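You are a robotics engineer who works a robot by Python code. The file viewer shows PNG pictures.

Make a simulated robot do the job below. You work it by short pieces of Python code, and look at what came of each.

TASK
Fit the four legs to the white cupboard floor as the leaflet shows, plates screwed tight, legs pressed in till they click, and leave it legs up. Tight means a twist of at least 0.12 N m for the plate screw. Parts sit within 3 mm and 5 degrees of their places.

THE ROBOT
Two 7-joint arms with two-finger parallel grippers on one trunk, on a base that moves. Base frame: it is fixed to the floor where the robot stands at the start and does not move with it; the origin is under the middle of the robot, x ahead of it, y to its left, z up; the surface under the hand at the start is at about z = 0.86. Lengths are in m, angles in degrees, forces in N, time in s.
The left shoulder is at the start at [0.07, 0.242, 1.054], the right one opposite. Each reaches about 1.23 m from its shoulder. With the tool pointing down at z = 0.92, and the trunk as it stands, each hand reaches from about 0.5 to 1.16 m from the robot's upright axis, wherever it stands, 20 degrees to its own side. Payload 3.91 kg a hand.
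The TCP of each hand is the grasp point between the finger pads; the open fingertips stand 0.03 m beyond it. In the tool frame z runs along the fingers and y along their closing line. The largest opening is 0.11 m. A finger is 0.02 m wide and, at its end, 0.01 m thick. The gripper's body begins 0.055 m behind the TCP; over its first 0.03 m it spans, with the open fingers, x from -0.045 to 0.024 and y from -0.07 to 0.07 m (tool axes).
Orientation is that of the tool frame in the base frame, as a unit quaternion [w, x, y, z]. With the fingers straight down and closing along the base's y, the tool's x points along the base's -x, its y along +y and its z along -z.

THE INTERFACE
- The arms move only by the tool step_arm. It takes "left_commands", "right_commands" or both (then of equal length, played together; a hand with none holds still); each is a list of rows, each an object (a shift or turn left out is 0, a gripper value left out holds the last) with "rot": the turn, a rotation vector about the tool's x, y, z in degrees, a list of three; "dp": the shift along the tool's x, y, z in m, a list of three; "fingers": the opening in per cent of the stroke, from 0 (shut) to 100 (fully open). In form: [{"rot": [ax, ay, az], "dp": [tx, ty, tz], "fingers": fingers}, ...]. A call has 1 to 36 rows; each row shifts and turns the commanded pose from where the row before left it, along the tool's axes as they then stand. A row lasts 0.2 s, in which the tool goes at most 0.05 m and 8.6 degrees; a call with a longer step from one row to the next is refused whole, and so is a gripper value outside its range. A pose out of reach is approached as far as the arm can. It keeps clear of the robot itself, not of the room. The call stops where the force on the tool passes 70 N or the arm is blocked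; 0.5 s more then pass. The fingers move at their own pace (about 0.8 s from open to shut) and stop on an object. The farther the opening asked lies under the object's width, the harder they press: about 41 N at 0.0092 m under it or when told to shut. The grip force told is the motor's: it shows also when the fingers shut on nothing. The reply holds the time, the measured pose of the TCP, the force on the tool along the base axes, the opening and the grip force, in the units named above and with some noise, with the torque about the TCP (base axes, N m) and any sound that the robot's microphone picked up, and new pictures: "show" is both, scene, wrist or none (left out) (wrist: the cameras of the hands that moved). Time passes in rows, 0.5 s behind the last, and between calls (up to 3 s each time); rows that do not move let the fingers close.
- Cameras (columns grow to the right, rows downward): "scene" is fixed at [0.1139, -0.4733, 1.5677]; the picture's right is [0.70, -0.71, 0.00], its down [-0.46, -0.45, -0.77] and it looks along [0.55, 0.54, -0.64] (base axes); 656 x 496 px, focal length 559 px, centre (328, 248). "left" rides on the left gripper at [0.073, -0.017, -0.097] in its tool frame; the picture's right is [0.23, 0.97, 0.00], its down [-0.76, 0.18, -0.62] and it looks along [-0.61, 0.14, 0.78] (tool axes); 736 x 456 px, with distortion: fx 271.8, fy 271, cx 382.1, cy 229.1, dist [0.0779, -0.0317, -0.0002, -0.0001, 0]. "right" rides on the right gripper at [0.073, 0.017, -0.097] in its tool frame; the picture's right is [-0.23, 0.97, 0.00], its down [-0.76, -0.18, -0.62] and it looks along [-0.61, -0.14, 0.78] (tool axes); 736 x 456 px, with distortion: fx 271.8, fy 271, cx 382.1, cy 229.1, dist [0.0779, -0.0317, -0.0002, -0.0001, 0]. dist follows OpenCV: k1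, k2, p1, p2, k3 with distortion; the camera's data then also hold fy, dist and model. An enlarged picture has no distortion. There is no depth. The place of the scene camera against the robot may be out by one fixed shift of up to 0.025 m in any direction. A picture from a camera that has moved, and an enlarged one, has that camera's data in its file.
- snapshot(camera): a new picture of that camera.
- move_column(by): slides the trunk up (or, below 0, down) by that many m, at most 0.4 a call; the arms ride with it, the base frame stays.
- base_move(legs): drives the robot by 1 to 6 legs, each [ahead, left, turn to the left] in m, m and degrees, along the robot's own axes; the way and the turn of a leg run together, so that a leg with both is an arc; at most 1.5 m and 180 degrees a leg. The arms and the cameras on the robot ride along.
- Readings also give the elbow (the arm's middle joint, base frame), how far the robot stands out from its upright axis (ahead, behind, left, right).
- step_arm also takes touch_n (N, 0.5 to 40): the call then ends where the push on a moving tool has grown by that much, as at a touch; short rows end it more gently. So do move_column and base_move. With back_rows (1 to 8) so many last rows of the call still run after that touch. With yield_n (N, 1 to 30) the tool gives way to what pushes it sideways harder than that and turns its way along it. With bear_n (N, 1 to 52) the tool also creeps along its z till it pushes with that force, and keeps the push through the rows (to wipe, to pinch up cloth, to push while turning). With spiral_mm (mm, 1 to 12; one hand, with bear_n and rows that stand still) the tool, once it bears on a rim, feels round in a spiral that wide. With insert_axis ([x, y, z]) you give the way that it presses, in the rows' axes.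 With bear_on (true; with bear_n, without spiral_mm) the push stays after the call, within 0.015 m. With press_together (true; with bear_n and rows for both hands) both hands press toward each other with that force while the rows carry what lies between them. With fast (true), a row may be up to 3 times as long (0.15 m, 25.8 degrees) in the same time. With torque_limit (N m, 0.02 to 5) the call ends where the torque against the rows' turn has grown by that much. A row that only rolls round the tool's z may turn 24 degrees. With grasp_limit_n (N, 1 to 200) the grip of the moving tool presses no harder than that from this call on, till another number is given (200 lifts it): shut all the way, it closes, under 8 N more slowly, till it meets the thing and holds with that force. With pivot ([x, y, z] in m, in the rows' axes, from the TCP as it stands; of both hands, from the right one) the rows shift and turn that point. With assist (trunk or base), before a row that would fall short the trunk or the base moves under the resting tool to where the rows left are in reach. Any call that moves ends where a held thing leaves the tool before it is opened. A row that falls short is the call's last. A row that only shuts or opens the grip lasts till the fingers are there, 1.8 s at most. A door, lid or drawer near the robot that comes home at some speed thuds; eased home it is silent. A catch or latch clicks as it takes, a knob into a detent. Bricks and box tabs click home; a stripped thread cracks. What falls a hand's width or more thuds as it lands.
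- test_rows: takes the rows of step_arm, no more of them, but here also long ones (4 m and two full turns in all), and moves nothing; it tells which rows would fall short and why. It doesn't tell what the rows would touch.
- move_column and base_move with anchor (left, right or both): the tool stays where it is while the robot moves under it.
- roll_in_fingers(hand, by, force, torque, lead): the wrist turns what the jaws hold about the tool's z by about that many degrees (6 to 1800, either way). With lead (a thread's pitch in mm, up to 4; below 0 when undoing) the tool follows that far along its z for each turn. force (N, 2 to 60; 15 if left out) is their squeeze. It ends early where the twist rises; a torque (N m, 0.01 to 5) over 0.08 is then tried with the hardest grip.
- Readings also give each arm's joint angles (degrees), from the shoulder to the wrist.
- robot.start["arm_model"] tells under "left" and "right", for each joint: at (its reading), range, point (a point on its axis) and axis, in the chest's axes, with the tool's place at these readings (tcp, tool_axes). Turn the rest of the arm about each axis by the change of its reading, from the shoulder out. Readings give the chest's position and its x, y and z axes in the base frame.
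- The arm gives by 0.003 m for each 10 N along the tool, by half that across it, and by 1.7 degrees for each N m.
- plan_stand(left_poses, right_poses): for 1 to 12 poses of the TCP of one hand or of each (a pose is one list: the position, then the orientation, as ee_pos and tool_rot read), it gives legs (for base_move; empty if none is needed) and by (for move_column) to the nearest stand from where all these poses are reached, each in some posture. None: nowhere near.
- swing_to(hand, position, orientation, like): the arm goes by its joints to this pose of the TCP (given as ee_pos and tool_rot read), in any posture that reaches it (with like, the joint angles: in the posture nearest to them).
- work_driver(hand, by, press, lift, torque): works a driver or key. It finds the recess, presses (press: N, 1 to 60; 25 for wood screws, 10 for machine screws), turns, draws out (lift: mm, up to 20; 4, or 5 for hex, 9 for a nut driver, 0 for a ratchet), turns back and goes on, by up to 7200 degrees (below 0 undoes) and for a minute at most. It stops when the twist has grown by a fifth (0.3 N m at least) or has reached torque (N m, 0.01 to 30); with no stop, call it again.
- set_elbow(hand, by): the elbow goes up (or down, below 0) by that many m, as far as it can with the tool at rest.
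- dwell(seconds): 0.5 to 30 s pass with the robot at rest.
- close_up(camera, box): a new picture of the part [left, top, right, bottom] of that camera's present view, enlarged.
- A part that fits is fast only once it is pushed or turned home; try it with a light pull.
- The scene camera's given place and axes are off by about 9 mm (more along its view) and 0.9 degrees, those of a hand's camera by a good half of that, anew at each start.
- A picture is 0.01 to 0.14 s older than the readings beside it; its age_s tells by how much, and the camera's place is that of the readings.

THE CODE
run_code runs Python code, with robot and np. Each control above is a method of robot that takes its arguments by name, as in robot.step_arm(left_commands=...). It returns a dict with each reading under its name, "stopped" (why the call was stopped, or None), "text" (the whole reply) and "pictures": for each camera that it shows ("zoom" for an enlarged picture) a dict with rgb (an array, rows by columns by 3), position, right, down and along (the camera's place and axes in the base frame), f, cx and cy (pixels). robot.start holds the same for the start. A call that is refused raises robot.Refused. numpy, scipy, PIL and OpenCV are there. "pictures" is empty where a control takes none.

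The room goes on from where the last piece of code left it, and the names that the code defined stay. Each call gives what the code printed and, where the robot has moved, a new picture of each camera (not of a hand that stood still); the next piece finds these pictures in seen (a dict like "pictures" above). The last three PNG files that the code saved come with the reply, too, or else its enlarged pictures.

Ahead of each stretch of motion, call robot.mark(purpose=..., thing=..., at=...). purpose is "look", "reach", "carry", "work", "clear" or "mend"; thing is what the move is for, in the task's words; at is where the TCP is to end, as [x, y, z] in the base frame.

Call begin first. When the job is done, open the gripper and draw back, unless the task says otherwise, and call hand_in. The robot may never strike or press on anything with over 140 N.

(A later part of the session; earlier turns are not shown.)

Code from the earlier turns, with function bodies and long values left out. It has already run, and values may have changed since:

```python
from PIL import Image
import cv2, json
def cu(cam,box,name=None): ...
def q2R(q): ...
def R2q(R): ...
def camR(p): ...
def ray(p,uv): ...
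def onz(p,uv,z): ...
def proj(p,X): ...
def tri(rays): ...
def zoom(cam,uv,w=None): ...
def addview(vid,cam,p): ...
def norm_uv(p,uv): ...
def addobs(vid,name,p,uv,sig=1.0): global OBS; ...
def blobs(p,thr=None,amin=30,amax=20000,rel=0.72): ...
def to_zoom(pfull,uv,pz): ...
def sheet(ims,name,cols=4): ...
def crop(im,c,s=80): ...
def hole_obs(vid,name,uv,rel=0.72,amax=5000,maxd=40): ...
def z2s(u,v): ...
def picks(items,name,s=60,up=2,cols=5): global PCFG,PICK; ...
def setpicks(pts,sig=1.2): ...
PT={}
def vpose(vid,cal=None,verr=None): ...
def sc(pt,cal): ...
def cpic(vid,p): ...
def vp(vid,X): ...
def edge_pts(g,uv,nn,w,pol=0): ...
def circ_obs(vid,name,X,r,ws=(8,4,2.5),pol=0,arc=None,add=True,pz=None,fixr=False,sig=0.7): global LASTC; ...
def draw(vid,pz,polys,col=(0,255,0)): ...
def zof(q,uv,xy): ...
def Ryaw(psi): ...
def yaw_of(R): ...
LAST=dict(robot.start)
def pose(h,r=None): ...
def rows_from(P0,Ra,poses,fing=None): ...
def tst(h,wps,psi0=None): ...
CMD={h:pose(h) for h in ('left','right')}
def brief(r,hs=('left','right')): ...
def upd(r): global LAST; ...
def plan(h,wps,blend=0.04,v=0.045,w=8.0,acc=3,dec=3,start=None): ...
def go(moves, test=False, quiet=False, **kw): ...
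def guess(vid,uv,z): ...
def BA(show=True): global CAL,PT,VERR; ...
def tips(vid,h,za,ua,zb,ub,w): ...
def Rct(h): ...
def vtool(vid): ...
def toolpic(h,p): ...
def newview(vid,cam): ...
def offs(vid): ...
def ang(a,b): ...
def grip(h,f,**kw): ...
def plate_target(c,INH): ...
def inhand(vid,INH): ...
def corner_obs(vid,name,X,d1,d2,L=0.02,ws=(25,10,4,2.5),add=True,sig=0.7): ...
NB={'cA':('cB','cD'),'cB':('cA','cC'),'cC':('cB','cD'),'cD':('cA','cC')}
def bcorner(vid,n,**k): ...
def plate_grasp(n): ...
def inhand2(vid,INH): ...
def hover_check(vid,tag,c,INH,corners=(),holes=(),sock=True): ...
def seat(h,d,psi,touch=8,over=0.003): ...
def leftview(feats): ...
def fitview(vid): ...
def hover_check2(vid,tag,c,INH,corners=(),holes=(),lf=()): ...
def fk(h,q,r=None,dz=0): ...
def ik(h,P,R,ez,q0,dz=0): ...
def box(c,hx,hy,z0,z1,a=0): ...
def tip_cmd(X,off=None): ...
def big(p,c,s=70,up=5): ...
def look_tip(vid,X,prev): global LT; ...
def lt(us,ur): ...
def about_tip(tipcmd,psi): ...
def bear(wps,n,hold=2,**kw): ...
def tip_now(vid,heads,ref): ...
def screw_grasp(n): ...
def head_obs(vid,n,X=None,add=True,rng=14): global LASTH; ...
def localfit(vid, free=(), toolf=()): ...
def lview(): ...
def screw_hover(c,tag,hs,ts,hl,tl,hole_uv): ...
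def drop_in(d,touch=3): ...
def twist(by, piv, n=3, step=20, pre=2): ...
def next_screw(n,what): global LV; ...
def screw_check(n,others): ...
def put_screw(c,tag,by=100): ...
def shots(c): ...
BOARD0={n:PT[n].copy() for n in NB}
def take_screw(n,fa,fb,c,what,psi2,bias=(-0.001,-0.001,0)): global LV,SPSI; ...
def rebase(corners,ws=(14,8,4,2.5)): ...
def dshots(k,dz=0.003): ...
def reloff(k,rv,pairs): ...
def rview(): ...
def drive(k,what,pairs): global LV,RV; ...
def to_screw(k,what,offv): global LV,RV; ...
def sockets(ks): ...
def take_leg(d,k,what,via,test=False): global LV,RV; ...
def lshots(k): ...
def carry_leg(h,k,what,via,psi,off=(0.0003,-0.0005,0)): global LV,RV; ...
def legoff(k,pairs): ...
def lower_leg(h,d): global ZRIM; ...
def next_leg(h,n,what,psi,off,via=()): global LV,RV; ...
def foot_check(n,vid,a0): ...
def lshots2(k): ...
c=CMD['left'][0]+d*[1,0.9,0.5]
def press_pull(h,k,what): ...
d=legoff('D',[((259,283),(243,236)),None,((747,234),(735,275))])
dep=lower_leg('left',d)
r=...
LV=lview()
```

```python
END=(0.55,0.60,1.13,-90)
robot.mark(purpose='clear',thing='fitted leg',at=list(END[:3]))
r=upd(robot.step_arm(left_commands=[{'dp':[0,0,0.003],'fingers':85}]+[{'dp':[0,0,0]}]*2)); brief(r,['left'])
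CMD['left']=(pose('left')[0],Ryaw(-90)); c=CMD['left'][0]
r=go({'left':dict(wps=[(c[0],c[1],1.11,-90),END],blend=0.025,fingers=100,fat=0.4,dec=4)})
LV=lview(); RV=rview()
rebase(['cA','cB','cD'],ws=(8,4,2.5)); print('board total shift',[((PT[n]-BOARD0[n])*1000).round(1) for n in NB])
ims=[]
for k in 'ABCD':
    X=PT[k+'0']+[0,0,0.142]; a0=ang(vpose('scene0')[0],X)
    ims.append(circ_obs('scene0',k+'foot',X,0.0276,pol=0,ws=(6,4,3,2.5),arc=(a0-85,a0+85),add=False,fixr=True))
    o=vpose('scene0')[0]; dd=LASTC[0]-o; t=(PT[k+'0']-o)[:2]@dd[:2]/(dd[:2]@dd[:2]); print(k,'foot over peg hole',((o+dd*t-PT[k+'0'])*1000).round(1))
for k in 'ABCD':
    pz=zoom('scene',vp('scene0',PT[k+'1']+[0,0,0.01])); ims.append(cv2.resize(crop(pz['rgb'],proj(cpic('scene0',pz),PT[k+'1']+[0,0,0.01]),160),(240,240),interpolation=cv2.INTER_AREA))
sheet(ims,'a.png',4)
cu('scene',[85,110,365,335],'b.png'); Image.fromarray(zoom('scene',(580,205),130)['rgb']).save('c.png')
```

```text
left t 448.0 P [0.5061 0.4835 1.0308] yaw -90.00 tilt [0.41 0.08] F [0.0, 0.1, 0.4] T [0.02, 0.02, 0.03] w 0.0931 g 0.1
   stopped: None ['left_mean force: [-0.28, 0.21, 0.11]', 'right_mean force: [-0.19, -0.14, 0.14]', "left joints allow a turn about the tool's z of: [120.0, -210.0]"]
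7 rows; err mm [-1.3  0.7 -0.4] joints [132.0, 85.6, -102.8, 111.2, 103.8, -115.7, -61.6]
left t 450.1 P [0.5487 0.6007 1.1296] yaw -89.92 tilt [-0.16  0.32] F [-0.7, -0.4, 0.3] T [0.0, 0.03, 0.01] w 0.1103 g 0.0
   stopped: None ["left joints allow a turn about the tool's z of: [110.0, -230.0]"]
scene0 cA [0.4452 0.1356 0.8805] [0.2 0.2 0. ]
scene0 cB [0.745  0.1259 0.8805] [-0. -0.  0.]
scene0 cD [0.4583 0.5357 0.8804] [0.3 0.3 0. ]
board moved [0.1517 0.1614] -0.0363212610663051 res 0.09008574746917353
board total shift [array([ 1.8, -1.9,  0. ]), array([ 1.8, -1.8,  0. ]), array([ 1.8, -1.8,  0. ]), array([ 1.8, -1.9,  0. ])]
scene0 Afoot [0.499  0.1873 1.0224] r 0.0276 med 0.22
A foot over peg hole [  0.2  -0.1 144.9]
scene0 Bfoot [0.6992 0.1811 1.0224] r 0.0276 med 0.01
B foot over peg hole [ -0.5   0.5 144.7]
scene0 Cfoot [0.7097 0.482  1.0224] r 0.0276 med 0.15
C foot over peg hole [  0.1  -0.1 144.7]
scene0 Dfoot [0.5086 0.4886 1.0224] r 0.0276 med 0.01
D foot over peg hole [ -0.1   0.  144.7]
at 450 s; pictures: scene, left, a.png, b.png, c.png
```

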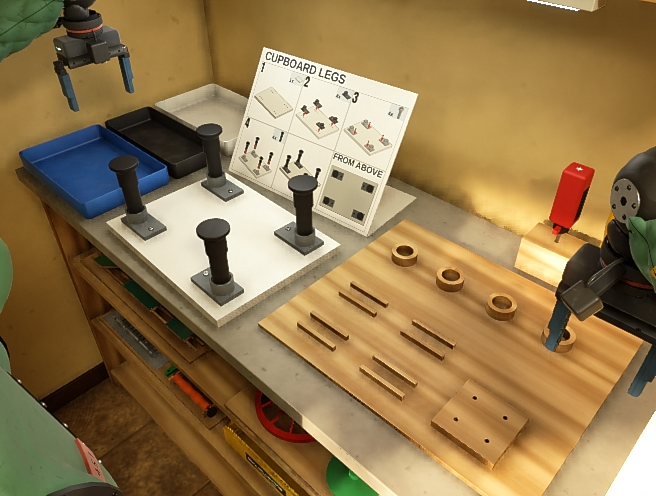

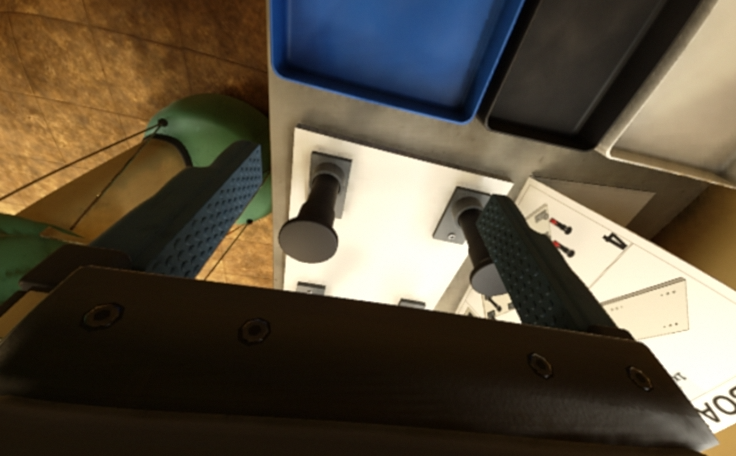

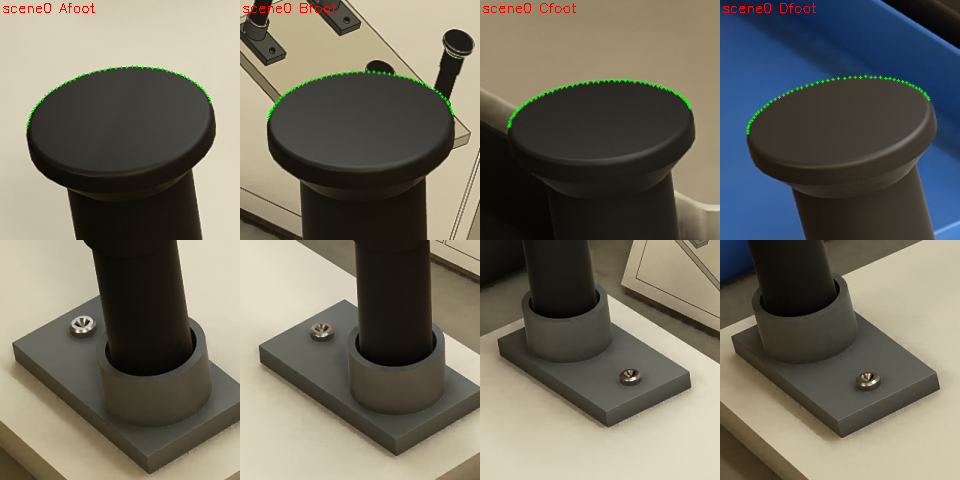

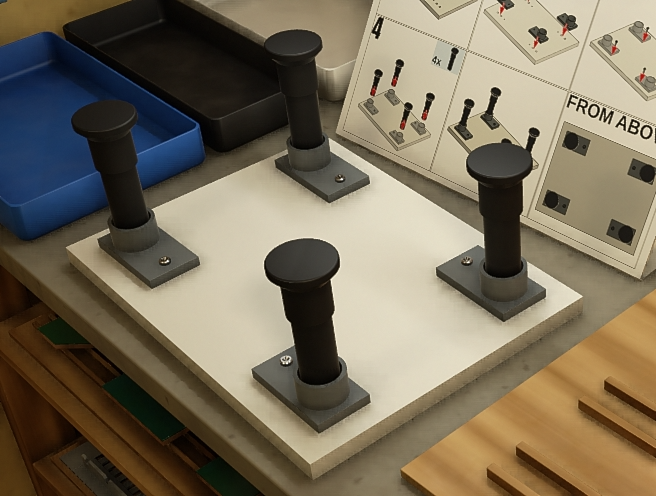

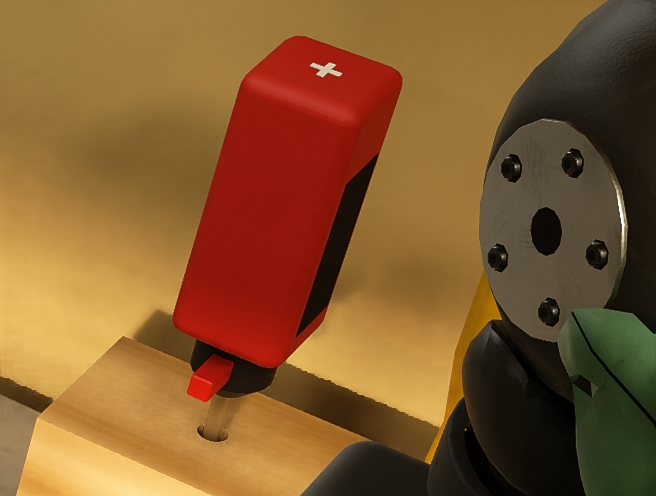

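Request:
hand_in()

```text
Handed in.
```

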